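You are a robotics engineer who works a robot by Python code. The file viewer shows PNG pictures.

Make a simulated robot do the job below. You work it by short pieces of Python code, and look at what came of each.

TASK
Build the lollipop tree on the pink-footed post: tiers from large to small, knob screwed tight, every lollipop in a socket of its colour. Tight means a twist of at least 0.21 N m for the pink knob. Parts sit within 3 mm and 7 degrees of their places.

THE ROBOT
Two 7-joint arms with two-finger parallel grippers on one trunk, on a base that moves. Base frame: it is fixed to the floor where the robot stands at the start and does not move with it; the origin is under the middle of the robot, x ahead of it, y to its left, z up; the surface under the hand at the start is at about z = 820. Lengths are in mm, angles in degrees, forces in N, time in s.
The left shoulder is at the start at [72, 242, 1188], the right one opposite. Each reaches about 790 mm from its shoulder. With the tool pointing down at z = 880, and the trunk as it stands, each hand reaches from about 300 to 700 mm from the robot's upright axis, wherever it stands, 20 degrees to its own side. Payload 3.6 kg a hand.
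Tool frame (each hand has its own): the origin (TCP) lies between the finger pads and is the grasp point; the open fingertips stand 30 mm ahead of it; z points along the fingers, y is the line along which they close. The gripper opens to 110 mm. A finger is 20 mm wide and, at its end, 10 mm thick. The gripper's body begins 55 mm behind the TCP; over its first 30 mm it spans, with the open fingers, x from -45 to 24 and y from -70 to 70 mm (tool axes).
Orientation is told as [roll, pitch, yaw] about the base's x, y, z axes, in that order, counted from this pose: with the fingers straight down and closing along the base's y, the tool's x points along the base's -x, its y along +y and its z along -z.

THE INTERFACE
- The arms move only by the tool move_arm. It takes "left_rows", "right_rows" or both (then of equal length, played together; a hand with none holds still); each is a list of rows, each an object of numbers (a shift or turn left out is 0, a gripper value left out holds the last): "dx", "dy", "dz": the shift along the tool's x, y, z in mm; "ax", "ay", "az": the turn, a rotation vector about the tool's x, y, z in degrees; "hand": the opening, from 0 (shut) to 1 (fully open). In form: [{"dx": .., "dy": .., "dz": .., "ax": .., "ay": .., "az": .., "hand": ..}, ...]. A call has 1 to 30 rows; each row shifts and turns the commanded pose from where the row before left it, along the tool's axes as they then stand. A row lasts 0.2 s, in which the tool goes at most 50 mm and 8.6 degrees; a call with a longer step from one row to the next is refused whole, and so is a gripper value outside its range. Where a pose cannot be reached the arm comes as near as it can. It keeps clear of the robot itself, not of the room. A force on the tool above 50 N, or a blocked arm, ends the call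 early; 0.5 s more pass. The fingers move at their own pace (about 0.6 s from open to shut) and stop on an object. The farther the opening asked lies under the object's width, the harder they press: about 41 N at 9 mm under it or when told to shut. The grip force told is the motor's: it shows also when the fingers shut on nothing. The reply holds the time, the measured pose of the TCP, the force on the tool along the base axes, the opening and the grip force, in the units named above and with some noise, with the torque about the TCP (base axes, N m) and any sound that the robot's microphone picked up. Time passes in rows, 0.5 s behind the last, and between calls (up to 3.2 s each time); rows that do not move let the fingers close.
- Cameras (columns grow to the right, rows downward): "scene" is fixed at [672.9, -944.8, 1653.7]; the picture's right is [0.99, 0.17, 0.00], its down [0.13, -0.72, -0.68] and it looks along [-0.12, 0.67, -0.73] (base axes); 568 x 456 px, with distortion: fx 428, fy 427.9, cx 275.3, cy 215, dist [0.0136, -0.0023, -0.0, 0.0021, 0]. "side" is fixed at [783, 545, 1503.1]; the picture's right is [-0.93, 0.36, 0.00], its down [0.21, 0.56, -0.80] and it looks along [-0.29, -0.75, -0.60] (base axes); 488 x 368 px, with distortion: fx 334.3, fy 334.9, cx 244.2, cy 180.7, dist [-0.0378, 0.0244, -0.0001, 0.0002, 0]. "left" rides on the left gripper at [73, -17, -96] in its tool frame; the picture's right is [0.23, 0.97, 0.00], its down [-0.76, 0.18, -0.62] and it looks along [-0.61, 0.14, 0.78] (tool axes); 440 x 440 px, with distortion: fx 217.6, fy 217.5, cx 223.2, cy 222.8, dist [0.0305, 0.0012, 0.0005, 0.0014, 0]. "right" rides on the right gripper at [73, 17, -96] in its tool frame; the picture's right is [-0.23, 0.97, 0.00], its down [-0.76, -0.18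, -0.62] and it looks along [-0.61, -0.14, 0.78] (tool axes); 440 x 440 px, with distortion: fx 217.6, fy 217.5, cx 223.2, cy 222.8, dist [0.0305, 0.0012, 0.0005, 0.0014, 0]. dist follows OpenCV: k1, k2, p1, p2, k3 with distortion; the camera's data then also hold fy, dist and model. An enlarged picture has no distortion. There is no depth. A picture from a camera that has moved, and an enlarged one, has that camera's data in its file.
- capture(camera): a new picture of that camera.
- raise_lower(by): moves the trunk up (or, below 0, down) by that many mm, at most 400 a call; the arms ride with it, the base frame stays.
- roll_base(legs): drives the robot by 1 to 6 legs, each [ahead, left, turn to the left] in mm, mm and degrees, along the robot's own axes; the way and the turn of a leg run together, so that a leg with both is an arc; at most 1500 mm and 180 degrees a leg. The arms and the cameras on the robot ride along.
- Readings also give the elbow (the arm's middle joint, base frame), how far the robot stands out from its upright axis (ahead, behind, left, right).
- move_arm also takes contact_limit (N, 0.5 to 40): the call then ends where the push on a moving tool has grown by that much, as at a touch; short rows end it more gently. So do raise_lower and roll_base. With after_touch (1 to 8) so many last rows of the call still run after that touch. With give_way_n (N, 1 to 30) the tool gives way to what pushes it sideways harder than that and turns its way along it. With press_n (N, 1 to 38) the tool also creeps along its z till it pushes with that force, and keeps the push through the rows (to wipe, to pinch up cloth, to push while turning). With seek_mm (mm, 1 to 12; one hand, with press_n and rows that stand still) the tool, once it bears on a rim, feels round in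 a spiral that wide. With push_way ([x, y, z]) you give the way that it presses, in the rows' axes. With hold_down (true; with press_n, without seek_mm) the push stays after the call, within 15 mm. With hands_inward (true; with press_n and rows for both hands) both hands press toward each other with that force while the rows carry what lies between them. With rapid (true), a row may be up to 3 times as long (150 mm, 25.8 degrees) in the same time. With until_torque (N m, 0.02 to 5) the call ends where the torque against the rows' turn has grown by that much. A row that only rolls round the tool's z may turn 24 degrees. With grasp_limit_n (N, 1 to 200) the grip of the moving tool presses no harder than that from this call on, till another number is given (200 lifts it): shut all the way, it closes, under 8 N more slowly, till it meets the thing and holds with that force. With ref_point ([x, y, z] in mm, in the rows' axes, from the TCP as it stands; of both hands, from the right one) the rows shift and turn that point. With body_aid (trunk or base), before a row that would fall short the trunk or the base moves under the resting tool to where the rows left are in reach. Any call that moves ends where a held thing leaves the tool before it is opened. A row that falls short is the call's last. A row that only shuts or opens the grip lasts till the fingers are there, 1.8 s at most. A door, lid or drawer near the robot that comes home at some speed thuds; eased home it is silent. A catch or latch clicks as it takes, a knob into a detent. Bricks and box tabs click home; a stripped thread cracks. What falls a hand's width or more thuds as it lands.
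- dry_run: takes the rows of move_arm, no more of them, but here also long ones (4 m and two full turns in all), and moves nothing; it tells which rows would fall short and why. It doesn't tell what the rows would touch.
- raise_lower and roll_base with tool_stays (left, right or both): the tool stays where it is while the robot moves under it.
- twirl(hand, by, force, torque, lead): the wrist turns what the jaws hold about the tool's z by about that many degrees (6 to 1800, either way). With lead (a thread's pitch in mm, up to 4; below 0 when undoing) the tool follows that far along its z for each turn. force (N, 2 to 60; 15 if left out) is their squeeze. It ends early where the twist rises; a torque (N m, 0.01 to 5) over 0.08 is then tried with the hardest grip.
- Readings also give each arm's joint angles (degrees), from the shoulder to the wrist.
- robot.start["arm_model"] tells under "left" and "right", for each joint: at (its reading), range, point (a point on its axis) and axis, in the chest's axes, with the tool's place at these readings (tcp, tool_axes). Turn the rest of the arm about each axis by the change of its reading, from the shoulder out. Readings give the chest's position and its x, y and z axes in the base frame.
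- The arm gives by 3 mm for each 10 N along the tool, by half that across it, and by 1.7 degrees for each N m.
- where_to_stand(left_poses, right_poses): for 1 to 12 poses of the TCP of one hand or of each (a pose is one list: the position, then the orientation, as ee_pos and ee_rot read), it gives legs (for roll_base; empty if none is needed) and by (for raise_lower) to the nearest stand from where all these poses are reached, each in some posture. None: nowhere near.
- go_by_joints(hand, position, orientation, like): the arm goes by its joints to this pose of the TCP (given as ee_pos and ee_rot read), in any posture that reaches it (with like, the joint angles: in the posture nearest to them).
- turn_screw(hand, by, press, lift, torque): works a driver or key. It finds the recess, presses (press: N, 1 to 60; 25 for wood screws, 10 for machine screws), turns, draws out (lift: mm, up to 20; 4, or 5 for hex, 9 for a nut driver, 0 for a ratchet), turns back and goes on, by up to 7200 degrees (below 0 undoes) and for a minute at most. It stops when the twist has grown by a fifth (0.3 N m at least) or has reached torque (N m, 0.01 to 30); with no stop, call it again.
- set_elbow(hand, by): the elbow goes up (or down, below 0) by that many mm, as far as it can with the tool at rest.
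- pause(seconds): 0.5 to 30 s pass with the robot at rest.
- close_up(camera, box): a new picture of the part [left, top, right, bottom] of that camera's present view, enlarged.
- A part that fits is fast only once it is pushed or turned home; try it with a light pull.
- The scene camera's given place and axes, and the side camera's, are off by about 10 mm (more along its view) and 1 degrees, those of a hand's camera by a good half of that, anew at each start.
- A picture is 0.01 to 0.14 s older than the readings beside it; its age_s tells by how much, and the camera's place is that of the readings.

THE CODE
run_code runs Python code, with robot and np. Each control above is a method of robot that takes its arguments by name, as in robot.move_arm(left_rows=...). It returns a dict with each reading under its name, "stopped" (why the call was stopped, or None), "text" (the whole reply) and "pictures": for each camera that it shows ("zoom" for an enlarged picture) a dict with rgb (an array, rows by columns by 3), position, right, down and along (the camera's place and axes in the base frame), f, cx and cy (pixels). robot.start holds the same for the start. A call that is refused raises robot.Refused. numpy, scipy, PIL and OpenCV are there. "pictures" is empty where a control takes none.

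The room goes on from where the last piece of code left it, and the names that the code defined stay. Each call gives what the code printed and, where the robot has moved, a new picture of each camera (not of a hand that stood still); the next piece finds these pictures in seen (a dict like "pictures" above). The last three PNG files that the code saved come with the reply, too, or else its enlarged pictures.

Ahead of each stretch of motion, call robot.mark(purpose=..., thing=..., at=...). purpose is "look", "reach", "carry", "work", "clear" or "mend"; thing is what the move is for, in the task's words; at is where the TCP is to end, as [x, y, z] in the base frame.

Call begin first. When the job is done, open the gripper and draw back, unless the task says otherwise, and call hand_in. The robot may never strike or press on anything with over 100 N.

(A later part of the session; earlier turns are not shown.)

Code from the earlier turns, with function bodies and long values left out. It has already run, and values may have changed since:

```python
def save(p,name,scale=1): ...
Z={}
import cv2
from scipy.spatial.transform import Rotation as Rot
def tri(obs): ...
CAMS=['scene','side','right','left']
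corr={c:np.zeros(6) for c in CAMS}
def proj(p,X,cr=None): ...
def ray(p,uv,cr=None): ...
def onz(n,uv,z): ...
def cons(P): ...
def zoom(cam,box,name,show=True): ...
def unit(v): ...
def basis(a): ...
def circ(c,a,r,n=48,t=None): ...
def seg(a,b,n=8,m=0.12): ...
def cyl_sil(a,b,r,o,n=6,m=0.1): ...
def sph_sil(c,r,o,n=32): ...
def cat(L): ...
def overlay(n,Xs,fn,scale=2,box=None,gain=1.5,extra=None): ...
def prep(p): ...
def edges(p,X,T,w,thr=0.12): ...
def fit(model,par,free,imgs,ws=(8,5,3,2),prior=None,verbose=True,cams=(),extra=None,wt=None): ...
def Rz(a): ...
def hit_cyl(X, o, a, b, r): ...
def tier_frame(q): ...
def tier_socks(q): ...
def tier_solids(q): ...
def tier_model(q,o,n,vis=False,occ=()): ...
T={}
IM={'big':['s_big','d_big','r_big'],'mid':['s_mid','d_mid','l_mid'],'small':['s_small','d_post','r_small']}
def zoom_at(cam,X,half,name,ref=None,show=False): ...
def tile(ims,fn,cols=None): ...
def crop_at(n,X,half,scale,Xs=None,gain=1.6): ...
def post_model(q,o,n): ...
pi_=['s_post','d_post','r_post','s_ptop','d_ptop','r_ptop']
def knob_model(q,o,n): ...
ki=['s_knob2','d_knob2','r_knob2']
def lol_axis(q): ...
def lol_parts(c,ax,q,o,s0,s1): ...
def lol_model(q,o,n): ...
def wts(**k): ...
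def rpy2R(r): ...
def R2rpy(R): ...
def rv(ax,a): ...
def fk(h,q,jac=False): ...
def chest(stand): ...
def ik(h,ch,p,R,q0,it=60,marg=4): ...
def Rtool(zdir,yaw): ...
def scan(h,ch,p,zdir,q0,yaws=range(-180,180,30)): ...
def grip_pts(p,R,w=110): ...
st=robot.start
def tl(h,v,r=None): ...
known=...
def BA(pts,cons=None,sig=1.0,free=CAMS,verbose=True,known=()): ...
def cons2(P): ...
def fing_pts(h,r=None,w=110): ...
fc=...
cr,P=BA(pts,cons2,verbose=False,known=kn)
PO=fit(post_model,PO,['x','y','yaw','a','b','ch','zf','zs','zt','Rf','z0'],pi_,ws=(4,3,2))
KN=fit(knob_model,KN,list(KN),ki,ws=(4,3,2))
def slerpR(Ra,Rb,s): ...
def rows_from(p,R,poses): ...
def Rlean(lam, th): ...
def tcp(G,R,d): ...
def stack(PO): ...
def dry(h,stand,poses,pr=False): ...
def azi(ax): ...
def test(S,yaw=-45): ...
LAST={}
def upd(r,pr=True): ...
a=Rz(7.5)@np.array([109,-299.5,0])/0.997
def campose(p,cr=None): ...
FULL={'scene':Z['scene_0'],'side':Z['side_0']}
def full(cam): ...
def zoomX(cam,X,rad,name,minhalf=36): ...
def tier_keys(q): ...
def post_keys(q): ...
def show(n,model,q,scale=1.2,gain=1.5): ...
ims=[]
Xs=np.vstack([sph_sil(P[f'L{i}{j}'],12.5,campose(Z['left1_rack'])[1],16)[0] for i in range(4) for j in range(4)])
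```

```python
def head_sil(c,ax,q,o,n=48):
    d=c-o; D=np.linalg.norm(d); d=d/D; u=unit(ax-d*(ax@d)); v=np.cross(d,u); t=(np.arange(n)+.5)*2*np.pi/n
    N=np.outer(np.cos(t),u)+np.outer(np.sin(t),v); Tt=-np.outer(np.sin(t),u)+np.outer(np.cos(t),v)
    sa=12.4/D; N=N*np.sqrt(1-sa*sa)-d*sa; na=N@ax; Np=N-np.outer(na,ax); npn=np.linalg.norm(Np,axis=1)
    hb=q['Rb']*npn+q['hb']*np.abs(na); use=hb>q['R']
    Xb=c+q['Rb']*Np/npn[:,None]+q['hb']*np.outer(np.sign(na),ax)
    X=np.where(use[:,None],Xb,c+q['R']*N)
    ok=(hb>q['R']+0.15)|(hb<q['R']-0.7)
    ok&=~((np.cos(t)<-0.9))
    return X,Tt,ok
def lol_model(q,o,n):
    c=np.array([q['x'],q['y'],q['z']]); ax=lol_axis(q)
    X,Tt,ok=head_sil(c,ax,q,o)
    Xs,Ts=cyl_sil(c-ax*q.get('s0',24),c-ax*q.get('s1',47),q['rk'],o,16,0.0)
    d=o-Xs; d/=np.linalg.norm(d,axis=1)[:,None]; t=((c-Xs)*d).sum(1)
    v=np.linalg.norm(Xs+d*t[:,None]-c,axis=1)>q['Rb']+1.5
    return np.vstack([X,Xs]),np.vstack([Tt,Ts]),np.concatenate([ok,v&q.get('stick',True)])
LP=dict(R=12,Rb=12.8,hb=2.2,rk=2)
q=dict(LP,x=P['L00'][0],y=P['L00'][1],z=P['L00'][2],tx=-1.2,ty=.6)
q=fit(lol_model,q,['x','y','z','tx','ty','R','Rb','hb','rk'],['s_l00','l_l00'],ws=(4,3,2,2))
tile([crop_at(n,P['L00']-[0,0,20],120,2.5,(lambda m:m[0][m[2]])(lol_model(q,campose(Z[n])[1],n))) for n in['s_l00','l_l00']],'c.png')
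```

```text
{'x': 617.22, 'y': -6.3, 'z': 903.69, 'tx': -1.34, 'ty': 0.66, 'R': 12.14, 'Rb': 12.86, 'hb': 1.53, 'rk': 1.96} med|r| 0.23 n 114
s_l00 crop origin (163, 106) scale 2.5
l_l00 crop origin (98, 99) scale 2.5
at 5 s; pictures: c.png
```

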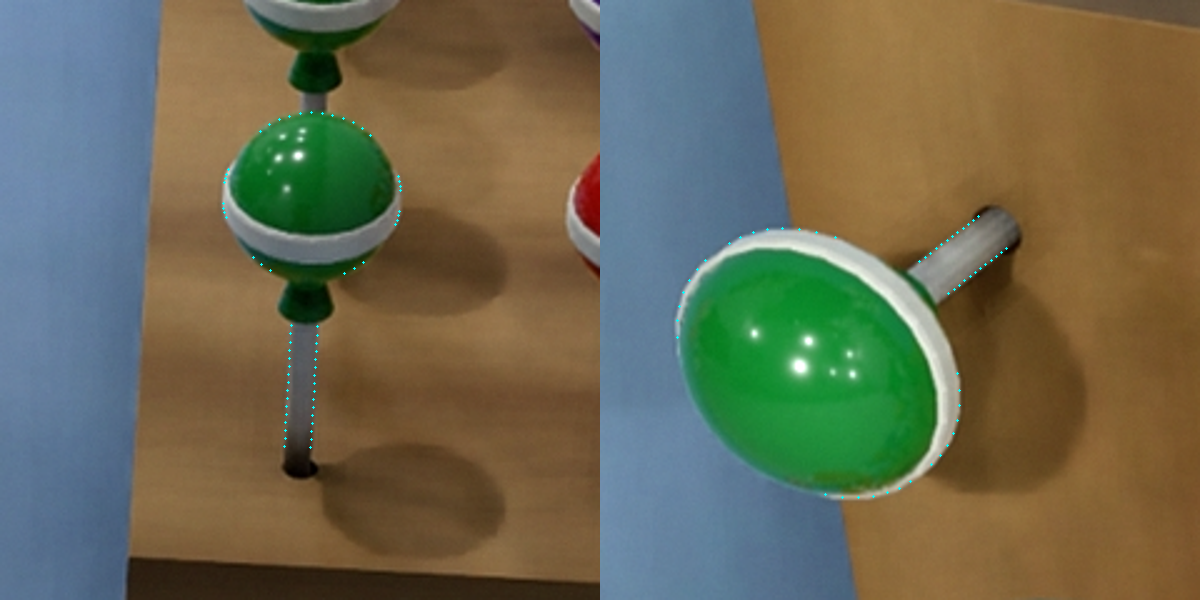

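```python
LP=dict(R=12.1,Rb=12.85,hb=1.55,rk=1.97)
OB={}; KIND={}
for k in T: OB[k]=T[k]; KIND[k]='tier'
OB['post']=PO; KIND['post']='post'; OB['knob']=KN; KIND['knob']='knob'
for i in range(4):
    for j in range(4):
        k=f'L{i}{j}'; OB[k]=dict(LP,x=P[k][0],y=P[k][1],z=P[k][2],tx=0.,ty=0.); KIND[k]='lol'
PO['dz']=0.; KN['dz']=0.
def shifted(q):
    q=dict(q)
    for k in('zf','zs','zt','ze','z0','z2','z3'):
        if k in q: q[k]=q[k]+q['dz']
    return q
MODEL={'tier':tier_model,'post':lambda q,o,n:post_model(shifted(q),o,n),'knob':lambda q,o,n:knob_model(shifted(q),o,n),'lol':lol_model}
KEYS={'tier':tier_keys,'post':lambda q:post_keys(shifted(q)),'knob':lambda q:np.array([[q['x'],q['y'],q['z0']+q['dz']+28]]),'lol':lambda q:np.array([[q['x'],q['y'],q['z']]])}
FREE={'tier':['x','y','z','yaw'],'post':['x','y','dz'],'knob':['x','y','dz'],'lol':['x','y','z']}
OBS=[]
def observe(n,k,ws=(8,5,3,2),sig=0.6,pr=True,add=True):
    kind=KIND[k]; q=dict(OB[k]); fr_=list(FREE[kind]); prior={f:(q[f],4.0) for f in fr_}
    if kind in('tier',):
        q.setdefault('rx',0.);q.setdefault('ry',0.); fr_+=['rx','ry']; prior.update(rx=(q['rx'],.5),ry=(q['ry'],.5))
        tier_model(q,campose(Z[n])[1],n,True)
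    if kind=='lol': q['stick']=False
    q2=fit(MODEL[kind],q,fr_,[n],ws=ws,prior=prior,verbose=False)
    m=MODEL[kind](q2,campose(Z[n])[1],n); e,nr,ok=edges(Z[n],m[0],m[1],2); r=np.abs(((proj(Z[n],m[0])-e)*nr).sum(1))
    good=(ok&m[2]&(r<1.0)).sum()/max(1,m[2].sum())
    uv=proj(Z[n],KEYS[kind](q2)); d=uv-proj(Z[n],KEYS[kind](q))
    H,W=Z[n]['rgb'].shape[:2]; ins=(uv[:,0]>0)&(uv[:,0]<W)&(uv[:,1]>0)&(uv[:,1]<H)
    if pr: print(n,k,'shift px',d.mean(0).round(1),'good',round(good,2))
    if add and good>0.45 and ins.any():
        OBS[:]=[o for o in OBS if not(o[0]==n and o[1]==k)]
        OBS.append((n,k,np.where(ins)[0],uv[ins],sig*np.sqrt(max(1,ins.sum()/3))))
    return q2,good
for k in T:
    for n in IM[k]: observe(n,k,ws=(3,2))
for cam,k in(('left','big'),('left','small'),('right','big'),('right','small')): observe(f'{cam}1_{k}',k,ws=(10,7,5,3,2))
for n in pi_[:3]+['left1_post']: observe(n,'post',ws=(5,3,2))
for n in ki+['left1_knob']: observe(n,'knob',ws=(4,3,2),sig=1.2)
for n in('s_rack','d_rack','l_rack','left1_rack'):
    print(n,[round(observe(n,k,ws=(3,2,1.5),pr=False,sig=.7)[1],1) for k in OB if k[0]=='L'])
from scipy.sparse import lil_matrix
FING=[(n,np.array(uv)/1.5-.17,h,s) for n,uv,h,s in fc]
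def GBA(objs=None,pr=True):
    objs=objs or sorted({o[1] for o in OBS})
    shots=sorted({Z[o[0]]['shot'] for o in OBS if 'shot' in Z[o[0]]})
    idx={}; x0=[]
    for c in CAMS+shots: idx[c]=slice(len(x0),len(x0)+6); x0+=list(corr.get(c,np.zeros(6)))
    for k in objs: f=FREE[KIND[k]]; idx[k]=slice(len(x0),len(x0)+len(f)); x0+=[OB[k][a] for a in f]
    idx['fing']=slice(len(x0),len(x0)+3); x0+=[9.72,55.7,30]; x0=np.array(x0,float)
    blocks=[]
    def ob(x,k):
        q=dict(OB[k])
        if k in idx: q.update(zip(FREE[KIND[k]],x[idx[k]]))
        return q
    def crs(x,p):
        c={p['cam']:x[idx[p['cam']]]}
        if p.get('shot') in idx: c[p['shot']]=x[idx[p['shot']]]
        return c
    for n,k,ii,uv,sg in OBS:
        p=Z[n]; blocks.append(([p['cam'],p.get('shot'),k],lambda x,p=p,k=k,ii=ii,uv=uv,sg=sg:((proj(p,KEYS[KIND[k]](ob(x,k))[ii],crs(x,p))-uv)/sg).ravel()))
    for n,uv,X in known:
        p=Z[n]; blocks.append(([p['cam']],lambda x,p=p,uv=uv,X=X:(proj(p,X,crs(x,p))-uv)/1.5))
    for n,uv,h,s in FING:
        p=Z[n]; blocks.append(([p['cam'],'fing'],lambda x,p=p,uv=uv,h=h,s=s:(proj(p,tl(h,x[idx['fing']]*[s[0],s[1],1]),{h:x[idx[h]]})-uv)/1.2))
    blocks.append((['fing'],lambda x:(x[idx['fing']]-[9.8,55.5,30])/[.3,.7,.7]))
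    for c in CAMS: blocks.append(([c],lambda x,c=c:x[idx[c]]/(np.array([.7,.7,.7,7,7,12]) if c in('scene','side') else np.array([.4,.4,.4,4,4,9]))))
    for c in shots: blocks.append(([c],lambda x,c=c:x[idx[c]]/np.array([.08,.08,.08,.35,.35,.35])))
    base0=[k for k in objs if k in('big','mid','small','post','knob')]
    def flat(x):
        z=np.array([ob(x,k)['z'] if KIND[k]=='tier' else ob(x,k)['z0']+ob(x,k)['dz'] for k in base0]); return (z-z.mean())/0.3
    if base0: blocks.append((base0,flat))
    ls=[k for k in objs if k[0]=='L']
    def flat2(x):
        z=np.array([x[idx[k]][2] for k in ls]); return (z-z.mean())/0.15
    if ls: blocks.append((ls,flat2))
    x=x0.copy()
    for it in range(6):
        H=np.zeros((len(x),len(x))); g=np.zeros(len(x)); rs=[]
        for deps,f in blocks:
            r=f(x); cols=np.concatenate([np.arange(len(x))[idx[d]] for d in deps if d in idx]); J=np.zeros((len(r),len(cols)))
            for a,cix in enumerate(cols):
                x[cix]+=1e-3; J[:,a]=(f(x)-r)/1e-3; x[cix]-=1e-3
            w=1/np.sqrt(1+(r/2)**2); H[np.ix_(cols,cols)]+=J.T@(J*w[:,None]); g[cols]+=J.T@(r*w); rs.append(r)
        dx=-np.linalg.solve(H+1e-6*np.eye(len(x)),g); x+=dx
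        if np.abs(dx).max()<0.01: break
    C=np.sqrt(np.diag(np.linalg.inv(H+1e-6*np.eye(len(x)))))
    for c in CAMS+shots: corr[c]=x[idx[c]].copy()
    for k in objs: OB[k].update(zip(FREE[KIND[k]],map(float,x[idx[k]])))
    if pr:
        for c in CAMS: print(c,corr[c],'+-',C[idx[c]])
        for c in shots[-6:]: print(c,corr[c])
        print('fing',x[idx['fing']])
        for k in objs:
            if k[0]!='L' or k in('L00','L33'): print(k,x[idx[k]],'d',x[idx[k]]-x0[idx[k]],'+-',C[idx[k]])
        bad=[(OBS[i][0],OBS[i][1],round(float(np.abs(rs[i]).max()),1)) for i in range(len(OBS)) if np.abs(rs[i]).max()>2.5]
        print('rms',np.sqrt(np.mean(np.concatenate(rs[:len(OBS)])**2)).round(2),'bad',bad)
GBA()
```

```text
s_big big shift px [-0.4  0. ] good 0.92
d_big big shift px [-0.3  0.2] good 0.88
r_big big shift px [0.  0.2] good 0.68
s_mid mid shift px [-0.3 -0.1] good 0.96
d_mid mid shift px [0.4 0.5] good 0.91
l_mid mid shift px [-0.5  0.4] good 0.76
s_small small shift px [-0.2 -0.1] good 0.94
d_post small shift px [-0.3  0.6] good 0.73
r_small small shift px [-0.   0.1] good 0.88
left1_big big shift px [0.8 4.3] good 0.77
left1_small small shift px [0.5 8.5] good 0.87
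right1_big big shift px [1.3 2.3] good 0.77
right1_small small shift px [1.  3.1] good 0.94
s_post post shift px [-0.2 -0.7] good 0.93
d_post post shift px [-0.4  0.1] good 0.84
r_post post shift px [-0.1  0.1] good 0.79
left1_post post shift px [-1.9  3.1] good 0.75
s_knob2 knob shift px [-0.1 -0.3] good 0.77
d_knob2 knob shift px [-0.8  0.1] good 0.74
r_knob2 knob shift px [-0.3 -0.2] good 0.69
left1_knob knob shift px [-1.   1.7] good 0.68
s_rack [np.float64(0.7), np.float64(0.7), np.float64(0.6), np.float64(0.9), np.float64(0.7), np.float64(0.9), np.float64(0.7), np.float64(0.9), np.float64(0.7), np.float64(0.8), np.float64(0.7), np.float64(0.9), np.float64(0.8), np.float64(0.9), np.float64(0.6), np.float64(0.9)]
d_rack [np.float64(0.4), np.float64(0.6), np.float64(0.5), np.float64(0.5), np.float64(0.5), np.float64(0.8), np.float64(0.6), np.float64(0.8), np.float64(0.5), np.float64(0.8), np.float64(0.5), np.float64(1.0), np.float64(0.8), np.float64(0.9), np.float64(0.7), np.float64(0.9)]
l_rack [np.float64(0.9), np.float64(0.9), np.float64(0.8), np.float64(0.8), np.float64(0.2), np.float64(1.0), np.float64(0.9), np.float64(0.9), np.float64(0.4), np.float64(0.9), np.float64(0.8), np.float64(0.9), np.float64(0.5), np.float64(1.0), np.float64(1.0), np.float64(1.0)]
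left1_rack [np.float64(1.0), np.float64(1.0), np.float64(1.0), np.float64(0.3), np.float64(1.0), np.float64(1.0), np.float64(0.9), np.float64(1.0), np.float64(0.9), np.float64(1.0), np.float64(0.7), np.float64(0.7), np.float64(0.8), np.float64(0.9), np.float64(0.9), np.float64(0.6)]
scene [ 0.56 -0.93 -0.06  0.96  7.2   3.43] +- [0.05 0.06 0.06 1.13 0.87 0.83]
side [ 0.13 -0.04 -0.11  5.48 -1.08 -4.52] +- [0.05 0.06 0.06 0.93 0.91 0.93]
right [ 0.39 -0.03 -0.15 -0.24  5.73 14.44] +- [0.08 0.08 0.05 0.23 0.38 0.52]
left [ 0.16  0.61 -0.33 -1.81  0.34  6.19] +- [0.08 0.08 0.06 0.24 0.39 0.54]
('left', 0.0) [ 0.    0.08 -0.06  0.08  0.21  0.1 ]
('left', 4.8) [-0.01 -0.    0.05  0.23 -0.16 -0.19]
('right', 0.0) [-0.01  0.01 -0.01 -0.2   0.08  0.09]
('right', 4.8) [ 0.03 -0.04 -0.02 -0.08 -0.07  0.01]
fing [ 9.7  55.69 29.94]
L00 [616.37  -6.29 903.56] d [-0.8  -0.28 -0.32] +- [0.48 0.5  0.56]
L33 [751.92 171.13 903.61] d [-0.79 -0.46 -0.2 ] +- [0.61 0.61 0.56]
big [ 746.19 -571.46  819.72   30.56] d [-0.37 -0.55 -0.17  0.02] +- [0.56 0.49 0.56 0.08]
knob [769.35 -63.53  -0.46] d [-0.68 -0.55 -0.46] +- [0.55 0.53 0.57]
mid [430.32  86.76 819.5  -19.37] d [-0.9  -0.33  0.13  0.09] +- [0.47 0.48 0.52 0.13]
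post [ 601.78 -318.99    0.14] d [-0.4  -0.55  0.14] +- [0.4  0.33 0.5 ]
small [ 536.35 -508.21  819.53  -13.91] d [-0.27 -0.58  0.01  0.15] +- [0.48 0.41 0.53 0.12]
rms 0.48 bad []
at 5 s; pictures: none, as the robot has not moved
```

```python
def cur(h): return np.array(LAST[h+'_ee_pos'],float),rpy2R(LAST[h+'_ee_rot'])
def lerp(A,B,s): return (A[0]+(B[0]-A[0])*s,slerpR(A[1],B[1],s),A[2]+(B[2]-A[2])*s)
def ang(Ra,Rb): return np.degrees(np.linalg.norm(Rot.from_matrix(Rb@Ra.T).as_rotvec()))
def dense(K,bl):
    # K: (p,R,opening) ; bl: blend length (mm) at each inner key
    n=len(K); Ls=[max(np.linalg.norm(K[i+1][0]-K[i][0]),1e-6) for i in range(n-1)]
    fa=[0]*n; fb=[0]*n
    for i in range(1,n-1):
        b=bl[i-1] if np.iterable(bl) else bl; b=b if np.iterable(b) else (b,b)
        fa[i]=min(b[0]/Ls[i-1],0.5 if i>1 else 1.0); fb[i]=min(b[1]/Ls[i],0.5 if i<n-2 else 1.0)
    out=[]
    for i in range(n-1):
        for s in np.linspace(fb[i],1-fa[i+1],25): out.append(lerp(K[i],K[i+1],s))
        if i<n-2:
            A=lerp(K[i],K[i+1],1-fa[i+1]); B=lerp(K[i+1],K[i+2],fb[i+1])
            for s in np.linspace(0,1,25)[1:-1]: out.append(lerp(lerp(A,K[i+1],s),lerp(K[i+1],B,s),s))
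    return out
def plan(h,keys,bl=60,v=46,w=8.0,ra=2.0,rb=3.0,N=None,start=None,w0=None):
    p,R=start or cur(h); op=w0 if w0 is not None else HAND[h]; K=[(p,R,op)]
    for k in keys:
        if len(k)>2 and k[2] is not None: op=k[2]
        K.append((np.asarray(k[0],float),k[1],op))
    D=dense(K,bl)
    c=np.concatenate([[0],np.cumsum([max(np.linalg.norm(b[0]-a[0])/v,ang(a[1],b[1])/w,1e-9) for a,b in zip(D,D[1:])])])
    n=int(np.ceil(c[-1]+(ra+rb)/2)) if N is None else N
    t=np.linspace(0,n,n*50+1); vel=np.minimum(1,np.minimum(t/ra,(n-t)/rb)); S=np.concatenate([[0],np.cumsum((vel[1:]+vel[:-1])/2)]); S=S/S[-1]*c[-1]
    out=[]
    for s in S[50::50]:
        i=min(np.searchsorted(c,s,side='right')-1,len(D)-2); out.append(lerp(D[i],D[i+1],np.clip((s-c[i])/(c[i+1]-c[i]),0,1)))
    return out
HAND={'left':110.,'right':110.}
def mkrows(h,poses,start=None):
    p,R=start or cur(h); rows=rows_from(p,R,poses)
    if all(abs(w[2]-HAND[h])<1e-6 for w in poses):
        for r in rows: r.pop('hand',None)
    return rows
def brief(r,hs):
    s=f"t={r['t']} stopped={r['stopped']}"
    for h in hs: s+=f"\n {h} pos {r[h+'_ee_pos']} rot {r[h+'_ee_rot']} F {r[h+'_wrist_force']} M {r[h+'_moment']} w {r[h+'_gripper_width']} g {r[h+'_grasp_force']} q {np.round(r[h+'_joint angles']).astype(int).tolist()}"
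    std=('t:','left_','right_','trunk travel','robot x','stands out','chest ')
    ex=[l for l in r['text'].split('\n') if not l.startswith(std) or 'mean' in l]
    print(s+(' | '+' | '.join(ex) if ex else ''))
def go(left=None,right=None,dry=False,**kw):
    a={}; hs=[]
    for h,ps in(('left',left),('right',right)):
        if ps is not None: a[h+'_rows']=mkrows(h,ps); hs.append(h)
    if dry:
        t=robot.dry_run(**a)['text']; print('dry:',[len(v) for v in a.values()],t); return 'every row is in reach' in t
    r=robot.move_arm(**a,**kw); upd(r,False); brief(r,hs)
    for h,ps in(('left',left),('right',right)):
        if ps is not None: HAND[h]=ps[-1][2]
    return r
UP=np.array([0,0,1.]); DOWN=-UP
def gpos(k,hgt): return np.array([OB[k]['x'],OB[k]['y'],OB[k]['z']+hgt])
Rb=Rlean(180,32); pb=tcp(gpos('big',41),Rb,18)
Rm=Rtool(DOWN,25.6); pm=gpos('mid',58)
pr_=plan('right',[((cur('right')[0]*0.4+(pb+UP*120)*0.6),Rlean(-110,18),75),(pb+UP*45,Rb,54)],bl=150)
pl_=plan('left',[([500,60,1090],Rtool(DOWN,12),70),(pm+UP*60,Rm,52)],bl=150,N=len(pr_))
go(pl_,pr_,dry=True); print(pb,pm)
```

```text
dry: [24, 24] every row is in reach
[ 736.65 -571.46  875.99] [430.32  86.76 877.5 ]
at 5 s; pictures: scene, side
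```

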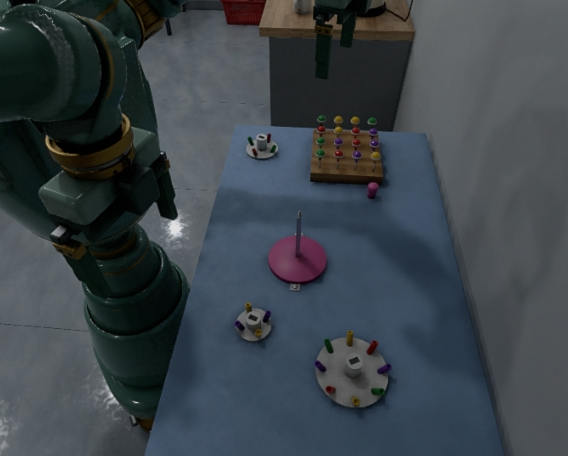

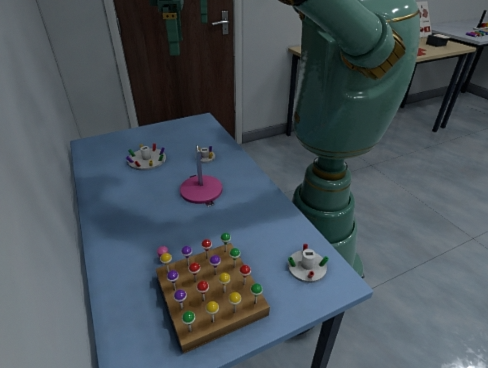

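```python
Pp=np.array([PO['x'],PO['y'],0]); rot_big=PO['yaw']-OB['big']['yaw']; Rb2=Rz(rot_big)@Rb
def dryp(h,poses):
    t=robot.dry_run(**{h+'_rows':rows_from(*cur(h),poses)})['text']; return t
t=dryp('right',[pr_[10][:2],pr_[-1][:2],(pb,Rb),(pb+UP*120,Rb),(tcp(Pp+UP*1060,Rb2,18),Rb2),(tcp(Pp+UP*884,Rb2,18),Rb2)]); print(t)
if 'every row' in t:
    robot.mark(purpose='reach',thing='large tier',at=pb.round(1).tolist())
    r=go(pl_,pr_)
    print('err R',cur('right')[0]-pr_[-1][0],ang(cur('right')[1],Rb),'err L',cur('left')[0]-pl_[-1][0],ang(cur('left')[1],Rm))
    zoomX('right',gpos('big',25),85,'right2_big'); zoomX('left',gpos('mid',25),62,'left2_mid')
    for n,k in(('right2_big','big'),('left2_mid','mid')): tier_model(OB[k],campose(Z[n])[1],n,True)
    tile([show('right2_big',tier_model,OB['big'],1.6),show('left2_mid',tier_model,OB['mid'],1.6)],'a.png')
```

```text
every row is in reach
t=10.1 stopped=None
 left pos [429.6, 87.1, 939.1] rot [0.0, 0.1, 25.5] F [1.0, 0.0, -0.1] M [-0.01, 0.0, -0.01] w 51.8 g 0.1 q [93, 107, -124, 127, 88, -74, 85]
 right pos [735.5, -572.0, 922.8] rot [-0.1, 31.8, 179.8] F [-0.3, -0.6, 0.6] M [-0.01, -0.02, 0.0] w 54.1 g 0.0 q [84, 5, -124, 41, -99, 37, 25] | left joints allow a turn about the tool's z of: [250.0, -80.0] | right joints allow a turn about the tool's z of: [150.0, -190.0]
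err R [-1.15 -0.54  1.81] 0.26241645869043745 err L [-0.72  0.34  1.6 ] 0.1414213472624279
code8:23: RuntimeWarning: invalid value encountered in sqrt
  off=r*(w*r/D+sg*s*np.sqrt(1-(r/D)**2)); out.append(seg(a+off,b+off,n,m))
at 10 s; pictures: scene, right, left, side, a.png
```

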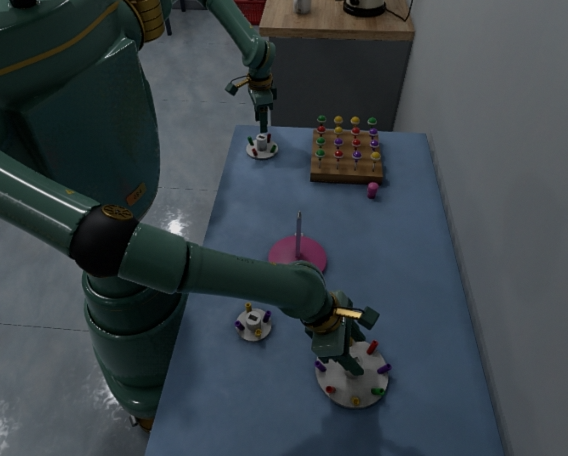

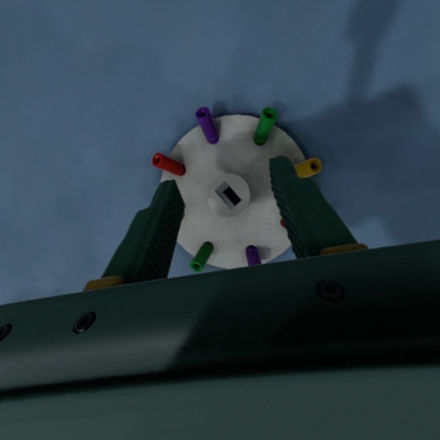

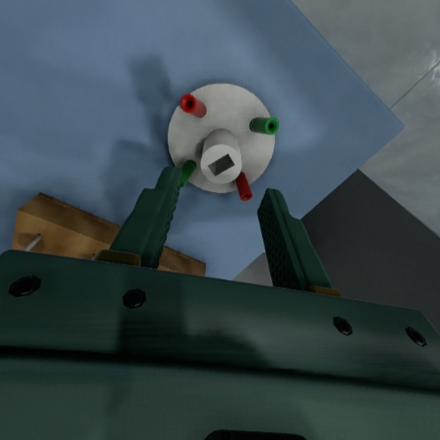

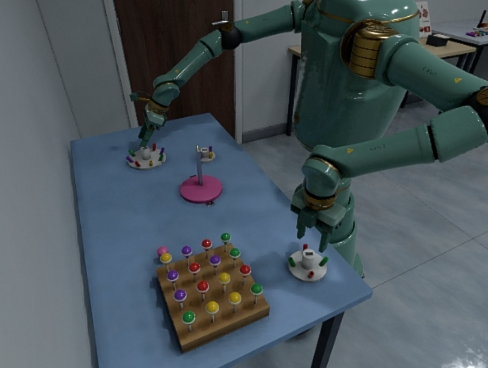

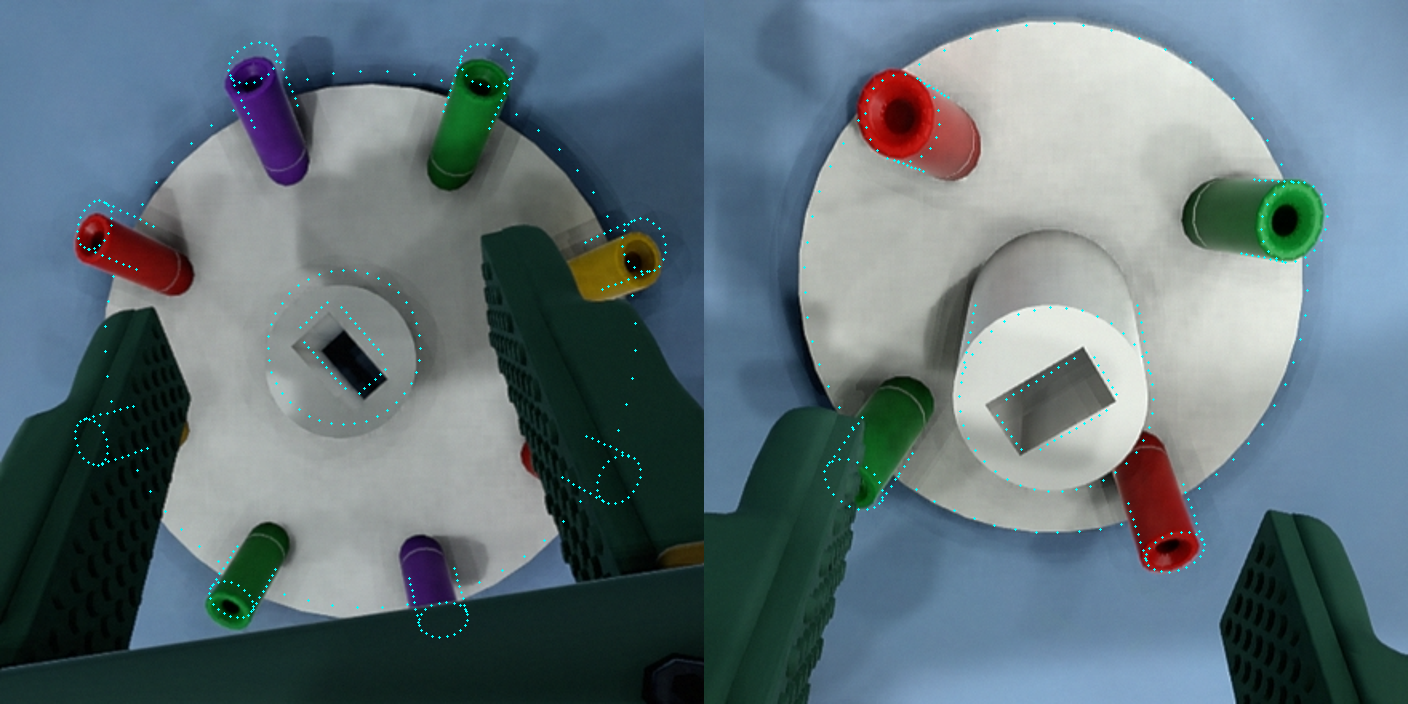

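```python
def refresh(h):
    r=robot.capture(camera=h); print({k:v for k,v in r.items() if k not in('pictures','text')}); return r
r=refresh('right')
print(r['pictures']['right']['position'],Z['right2_big']['position'],r['pictures']['right']['age_s'],Z['right2_big']['age_s'])
def fing_edges(w,fx=10,fz=30):
    L=[]
    for sg in(1,-1):
        for y in(w/2+.7,w/2+10):
            L+=[seg([-fx,sg*y,fz],[fx,sg*y,fz],6,0)[0],seg([fx,sg*y,fz],[fx,sg*y,5],6,0)[0],seg([-fx,sg*y,fz],[-fx,sg*y,5],6,0)[0]]
    return np.vstack(L)
p,R=cur('right'); Xf=fing_edges(54)@R.T+p
zoomX('scene',p,60,'s2_gr'); zoomX('side',p,60,'d2_gr'); zoomX('right',gpos('big',25),85,'right2b_big')
tile([overlay('s2_gr',Xf,None,1.6,gain=2.5),overlay('d2_gr',Xf,None,1.9,gain=2.5)],'a.png')
overlay('right2b_big',np.vstack([Xf,tier_keys(OB['big'])]),'b.png',1.8)
```

```text
{'stopped': None, 'taken': ''}
[ 747.4 -589.6 1043. ] [ 747.4 -589.6 1043. ] 0.036 0.036
at 10 s; pictures: a.png, b.png
```

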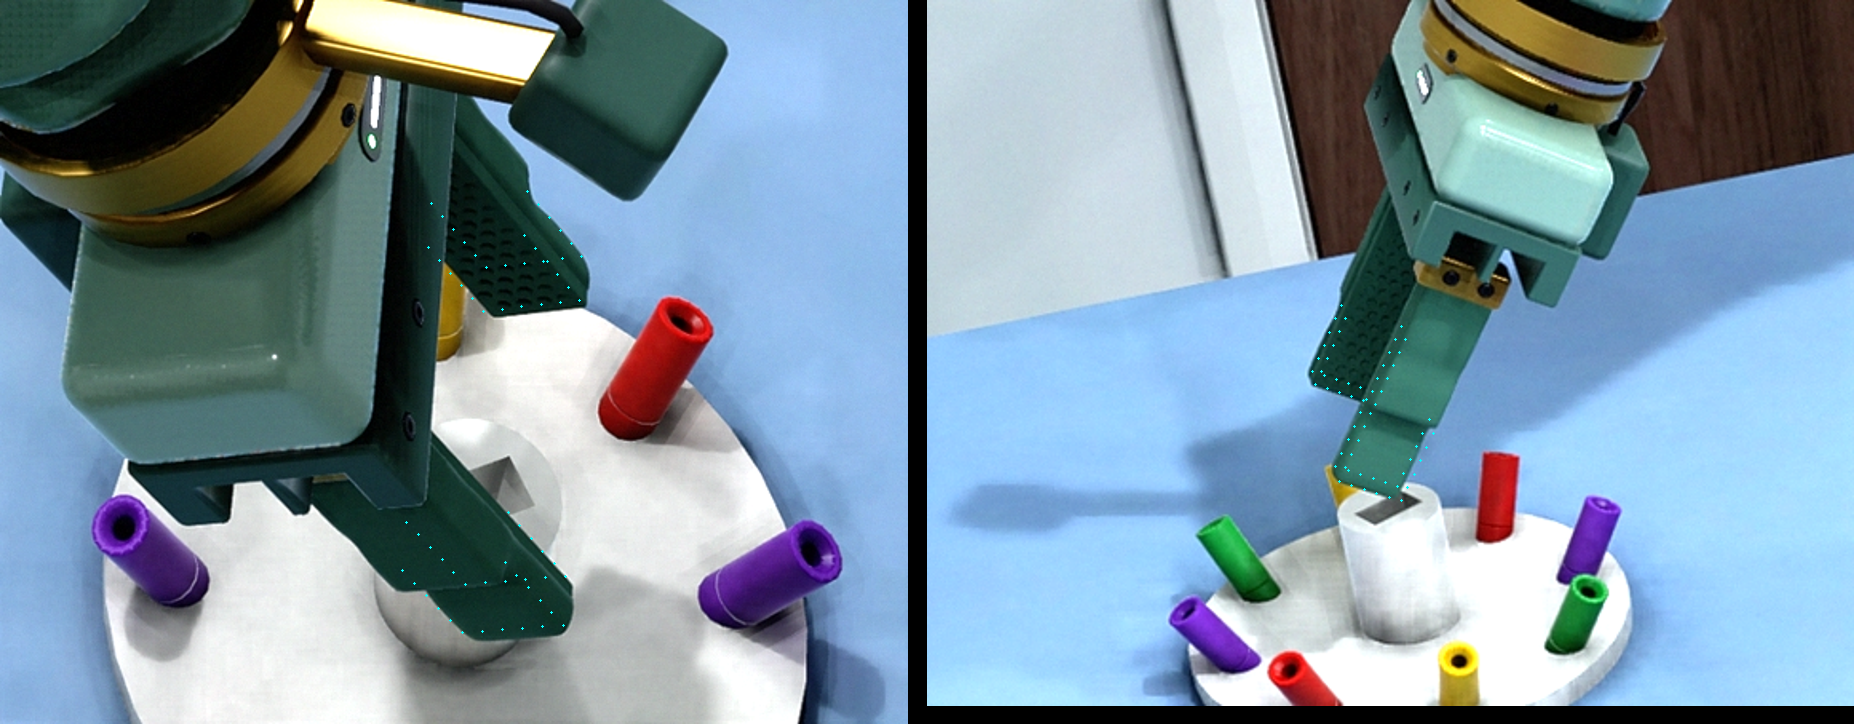

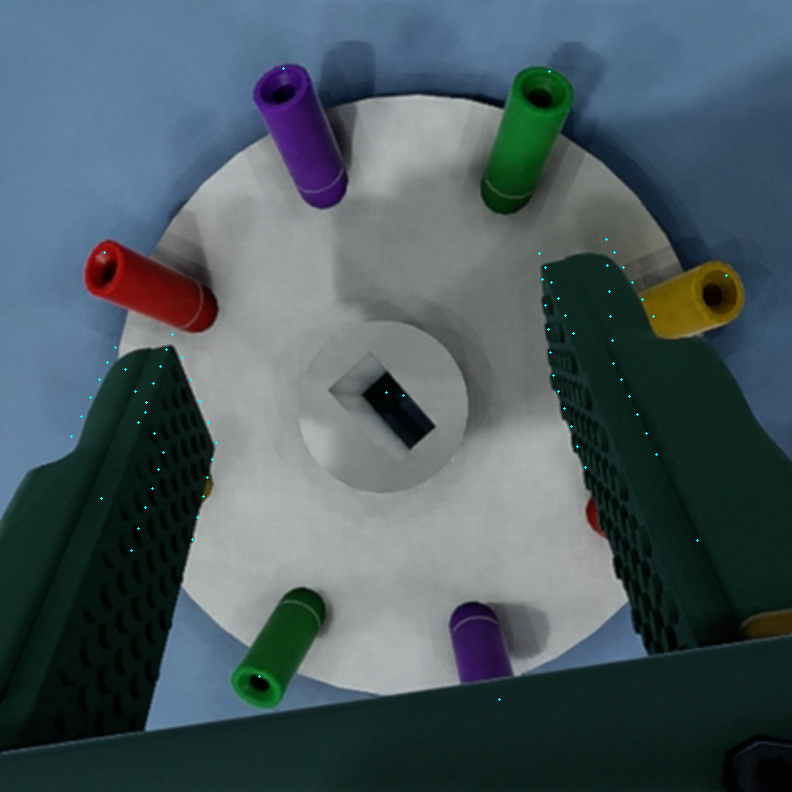

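```python
def rel(pic,pos,rot):
    R=rpy2R(rot); Rc=np.stack([pic['right'],pic['down'],pic['along']],1)
    return R.T@(pic['position']-np.array(pos)),(R.T@Rc).T.ravel()
np.set_printoptions(precision=4)
print(*rel(Z['right_0'],st['right_ee_pos'],st['right_ee_rot']))
print(*rel(Z['right1_big'],[462.1,-678.5,1298.8],[0,-1.5,-14.4]))
print(*rel(Z['right2_big'],LAST['right_ee_pos'],LAST['right_ee_rot']))
print(*rel(seen['right'],LAST['right_ee_pos'],LAST['right_ee_rot']))
print(*rel(Z['left_0'],st['left_ee_pos'],st['left_ee_rot']))
print(*rel(Z['left1_big'],[641.6,-251.3,1326.2],[-.1,.2,-14.4]))
print(*rel(Z['left2_mid'],LAST['left_ee_pos'],LAST['left_ee_rot']))
np.set_printoptions(precision=2)
a=Z['right_0']['rgb'][255:340,:,:].astype(np.float32).mean(2); b=FULL['right']['rgb'][255:340,:,:].astype(np.float32).mean(2)
for x0,x1 in((60,110),(305,355)):
    for im in(a,b):
        s=im[:,x0:x1]; m=cv2.GaussianBlur(s,(0,0),3); y,x=np.unravel_index(m[20:].argmin(),m[20:].shape); print(x+x0,y+275,end=' | ')
    print()
print(Z['right2_big']['f'],Z['right2_big']['cx'],Z['right2_big']['cy'])
```

```text
[ 74.3666  17.5    -95.3704] [-0.2275  0.9738  0.0011 -0.7607 -0.177  -0.6245 -0.608  -0.1429  0.7809]
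[ 73.4947  17.0288 -97.5573] [-0.2256  0.9742  0.0015 -0.7612 -0.1753 -0.6242 -0.6079 -0.1419  0.7812]
[ 73.506   17.391  -95.8845] [-0.2291  0.9734  0.0009 -0.7594 -0.1781 -0.6258 -0.609  -0.1441  0.78  ]
[ 73.506   17.391  -95.8845] [-0.2291  0.9734  0.0009 -0.7594 -0.1781 -0.6258 -0.609  -0.1441  0.78  ]
[ 73.2276 -15.7722 -95.7   ] [ 0.2264  0.974   0.     -0.7625  0.1773 -0.6223 -0.6061  0.1408  0.7828]
[ 72.5822 -17.1698 -97.3174] [ 0.2283  0.9736 -0.002  -0.7618  0.1774 -0.6231 -0.6063  0.1437  0.7822]
[ 72.6394 -16.2868 -96.1734] [ 0.2242  0.9745  0.0018 -0.7618  0.1764 -0.6233 -0.6077  0.1384  0.7819]
86 319 | 85 322 | 
330 289 | 327 339 | 
473.6 201.6 286.3
at 10 s; pictures: none, as the robot has not moved
```

```python
def mount(h):
    s=1 if h=='right' else -1; a=np.radians(13.11); e=np.arcsin(0.6237)
    rad=np.array([np.cos(a),s*np.sin(a),0]); al=-rad*np.sin(e)+np.array([0,0,np.cos(e)]); rt=np.array([-s*np.sin(a),np.cos(a),0]); dn=np.cross(al,rt)
    return np.stack([rt,dn,al],1),rad*75+[0,0,-96.2]
print(mount('right'),mount('left'))
def tool_of(p):
    campose(p); Rm_,tm=mount(p['cam']); R=p['_R']@Rm_.T
    return np.asarray(p['position'],float)-R@tm,R
def cur(h):
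    p=FULL.get(h)
    if p is None or p['shot']!=(h,LAST['t']): p=full(h)
    return tool_of(p)
def tl(h,v,r=None):
    p,R=tool_of(Z[h+'_0']); return p+R@np.array(v,float)
known=[('d_gr',np.array([455,667])/2-.25,tl('right',[0,64.5,30])),('d_gr',np.array([334,552])/2-.25,tl('right',[0,-55.5,30])),
('d_gl',np.array([505,690])/2-.25,tl('left',[0,64.5,30])),('d_gl',np.array([314,497])/2-.25,tl('left',[0,-55.5,30])),
('s_gr',np.array([438,735])/1.7-.2,tl('right',[0,-64.5,30])),('s_gr',np.array([542,506])/1.7-.2,tl('right',[0,55.5,30]))]
for h in('left','right'): print(h,cur(h)[0],R2rpy(cur(h)[1]),LAST[h+'_ee_pos'],'start',tool_of(Z[h+'_0'])[0],R2rpy(tool_of(Z[h+'_0'])[1]))
def cyl_sil(a,b,r,o,n=6,m=0.1):
    a=np.asarray(a,float);b=np.asarray(b,float); ax=unit(b-a); w=o-a; w=w-ax*(w@ax); D=max(np.linalg.norm(w),1e-6); w=w/D; s=np.cross(ax,w); k=min(r/D,0.999)
    out=[]
    for sg in(1,-1):
        off=r*(w*k+sg*s*np.sqrt(1-k*k)); out.append(seg(a+off,b+off,n,m))
    return np.vstack([out[0][0],out[1][0]]),np.vstack([out[0][1],out[1][1]])
GBA(pr=False)
observe('right2_big','big',ws=(12,8,5,3,2)); observe('left2_mid','mid',ws=(5,3,2))
GBA()
p,R=cur('right'); Xf=fing_edges(54)@R.T+p
m=tier_model(OB['big'],campose(Z['right2_big'])[1],'right2_big',True)
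tile([overlay('right2_big',np.vstack([Xf,m[0][m[2]]]),None,1.8),overlay('s2_gr',Xf,None,1.6,gain=2.5)],'a.png')
```

```text
(array([[-0.23, -0.76, -0.61],
       [ 0.97, -0.18, -0.14],
       [ 0.  , -0.62,  0.78]]), array([ 73.05,  17.01, -96.2 ])) (array([[ 0.23, -0.76, -0.61],
       [ 0.97,  0.18,  0.14],
       [ 0.  , -0.62,  0.78]]), array([ 73.05, -17.01, -96.2 ]))
left [429.85  87.61 939.04] [-0.1   0.1  25.35] [429.6, 87.1, 939.1] start [ 502.65  190.17 1226.96] [-0.03  0.1   0.08]
right [ 735.79 -572.07  922.85] [ -0.27  31.66 179.65] [735.5, -572.0, 922.8] start [ 444.94 -269.29 1188.05] [-0.08  0.05 -0.04]
right2_big big shift px [-1.7  1. ] good 0.66
left2_mid mid shift px [-3.9 -1.7] good 0.85
scene [ 0.54 -0.9  -0.08 -0.5   6.63  4.94] +- [0.04 0.06 0.05 1.03 0.83 0.64]
side [ 0.14 -0.04 -0.11  6.38 -0.32 -3.5 ] +- [0.05 0.05 0.05 0.85 0.89 0.73]
right [ 0.38 -0.01 -0.15 -0.33  4.21 14.31] +- [0.08 0.07 0.05 0.22 0.36 0.48]
left [ 0.22  0.6  -0.35 -0.55 -0.1   6.73] +- [0.08 0.08 0.05 0.23 0.36 0.49]
('left', 0.0) [ 0.02  0.02 -0.07 -0.06  0.14  0.1 ]
('left', 4.8) [ 0.01 -0.02  0.05  0.07 -0.33 -0.28]
('left', 10.1) [-0.02  0.09 -0.02  0.37  0.11  0.09]
('right', 0.0) [-0.03  0.02 -0.   -0.03  0.18  0.05]
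('right', 4.8) [ 0.02 -0.03 -0.01 -0.04 -0.06  0.03]
('right', 10.1) [ 0.02  0.04 -0.02  0.21 -0.09 -0.  ]
fing [ 9.7  55.7  30.07]
L00 [615.42  -5.85 903.06] d [-0.1  -0.35  0.18] +- [0.39 0.4  0.52]
L33 [750.85 171.39 903.1 ] d [-0.29 -0.51  0.17] +- [0.5  0.49 0.52]
big [ 745.08 -570.59  819.23   30.55] d [-0.11  0.29  0.19 -0.  ] +- [0.35 0.32 0.51 0.07]
knob [768.25 -62.95  -0.95] d [-0.25 -0.2   0.18] +- [0.43 0.42 0.53]
mid [429.51  87.03 818.93 -19.47] d [ 0.06 -0.53  0.13 -0.08] +- [0.35 0.34 0.48 0.11]
post [ 600.78 -318.31   -0.42] d [-0.04  0.03  0.14] +- [0.27 0.25 0.47]
small [ 535.34 -507.44  819.04  -13.9 ] d [0.05 0.16 0.17 0.01] +- [0.3  0.29 0.49 0.12]
rms 0.47 bad []
at 10 s; pictures: a.png
```

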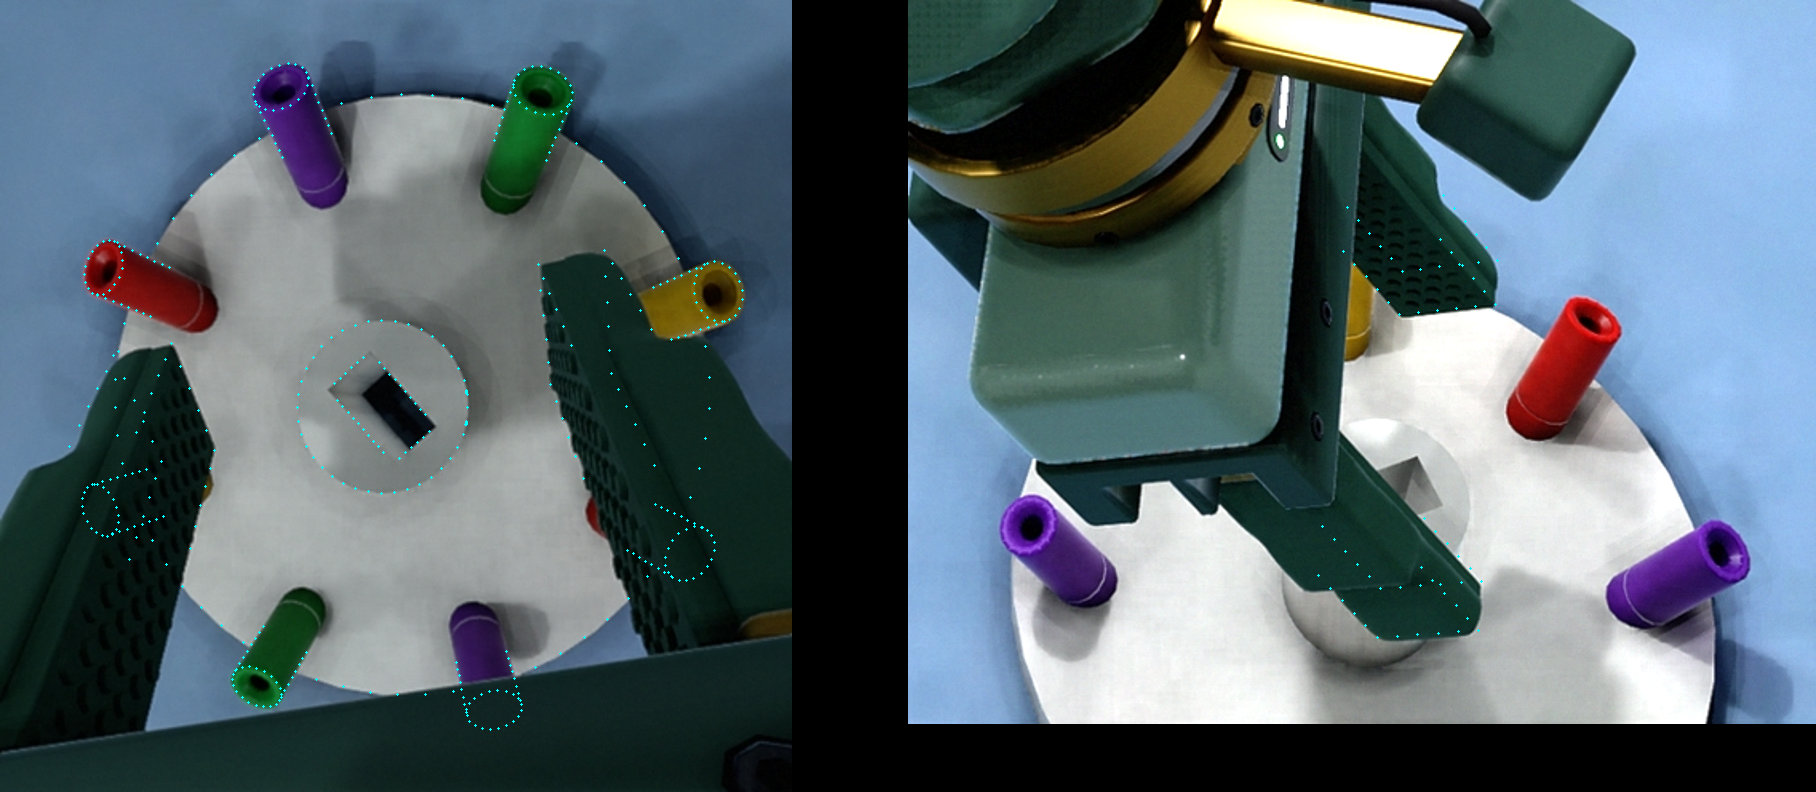

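```python
pb=tcp(gpos('big',41),Rb,18)
robot.mark(purpose='reach',thing='large tier',at=pb.round(1).tolist())
ps=plan('right',[(pb,Rb)],v=18,ra=1,rb=2); ps+=[(pb,Rb,54.),(pb,Rb,0.)]
r=go(right=ps)
print(cur('right')[0]-pb,R2rpy(cur('right')[1]))
zoomX('right',gpos('big',25),85,'right3_big')
def fit6(n_list,q,ws=(6,4,3,2),s=3.,sr=1.5,verbose=True,occ=(),wt=None):
    q=dict(q); q.setdefault('rx',0.); q.setdefault('ry',0.)
    for n in n_list: tier_model(q,campose(Z[n])[1],n,True,occ)
    pr={k:(q[k],s) for k in('x','y','z')}; pr.update({k:(q[k],sr) for k in('yaw','rx','ry')})
    return fit(tier_model,q,['x','y','z','yaw','rx','ry'],n_list,ws=ws,prior=pr,verbose=verbose,wt=wt)
qb=fit6(['right3_big'],OB['big'])
show('right3_big',tier_model,qb,1.6).save('a.png')
```

```text
t=12.0 stopped=None
 right pos [736.7, -570.6, 874.9] rot [0.2, 32.1, -179.5] F [-0.5, -0.2, 2.1] M [0.01, -0.01, -0.05] w 30.9 g 40.1 q [73, -3, -117, 19, -91, 35, 6] | left_mean force: [0.12, -0.11, 0.04] | right_mean force: [0.13, -0.16, 0.67] | right joints allow a turn about the tool's z of: [180.0, -180.0]
[-0.2   1.16  0.44] [   0.15   32.15 -179.53]
{'x': 744.52, 'y': -569.26, 'z': 819.98, 'yaw': 30.51, 'rx': -0.14, 'ry': -0.07} med|r| 0.34 n 316
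at 12 s; pictures: scene, right, side, a.png
```

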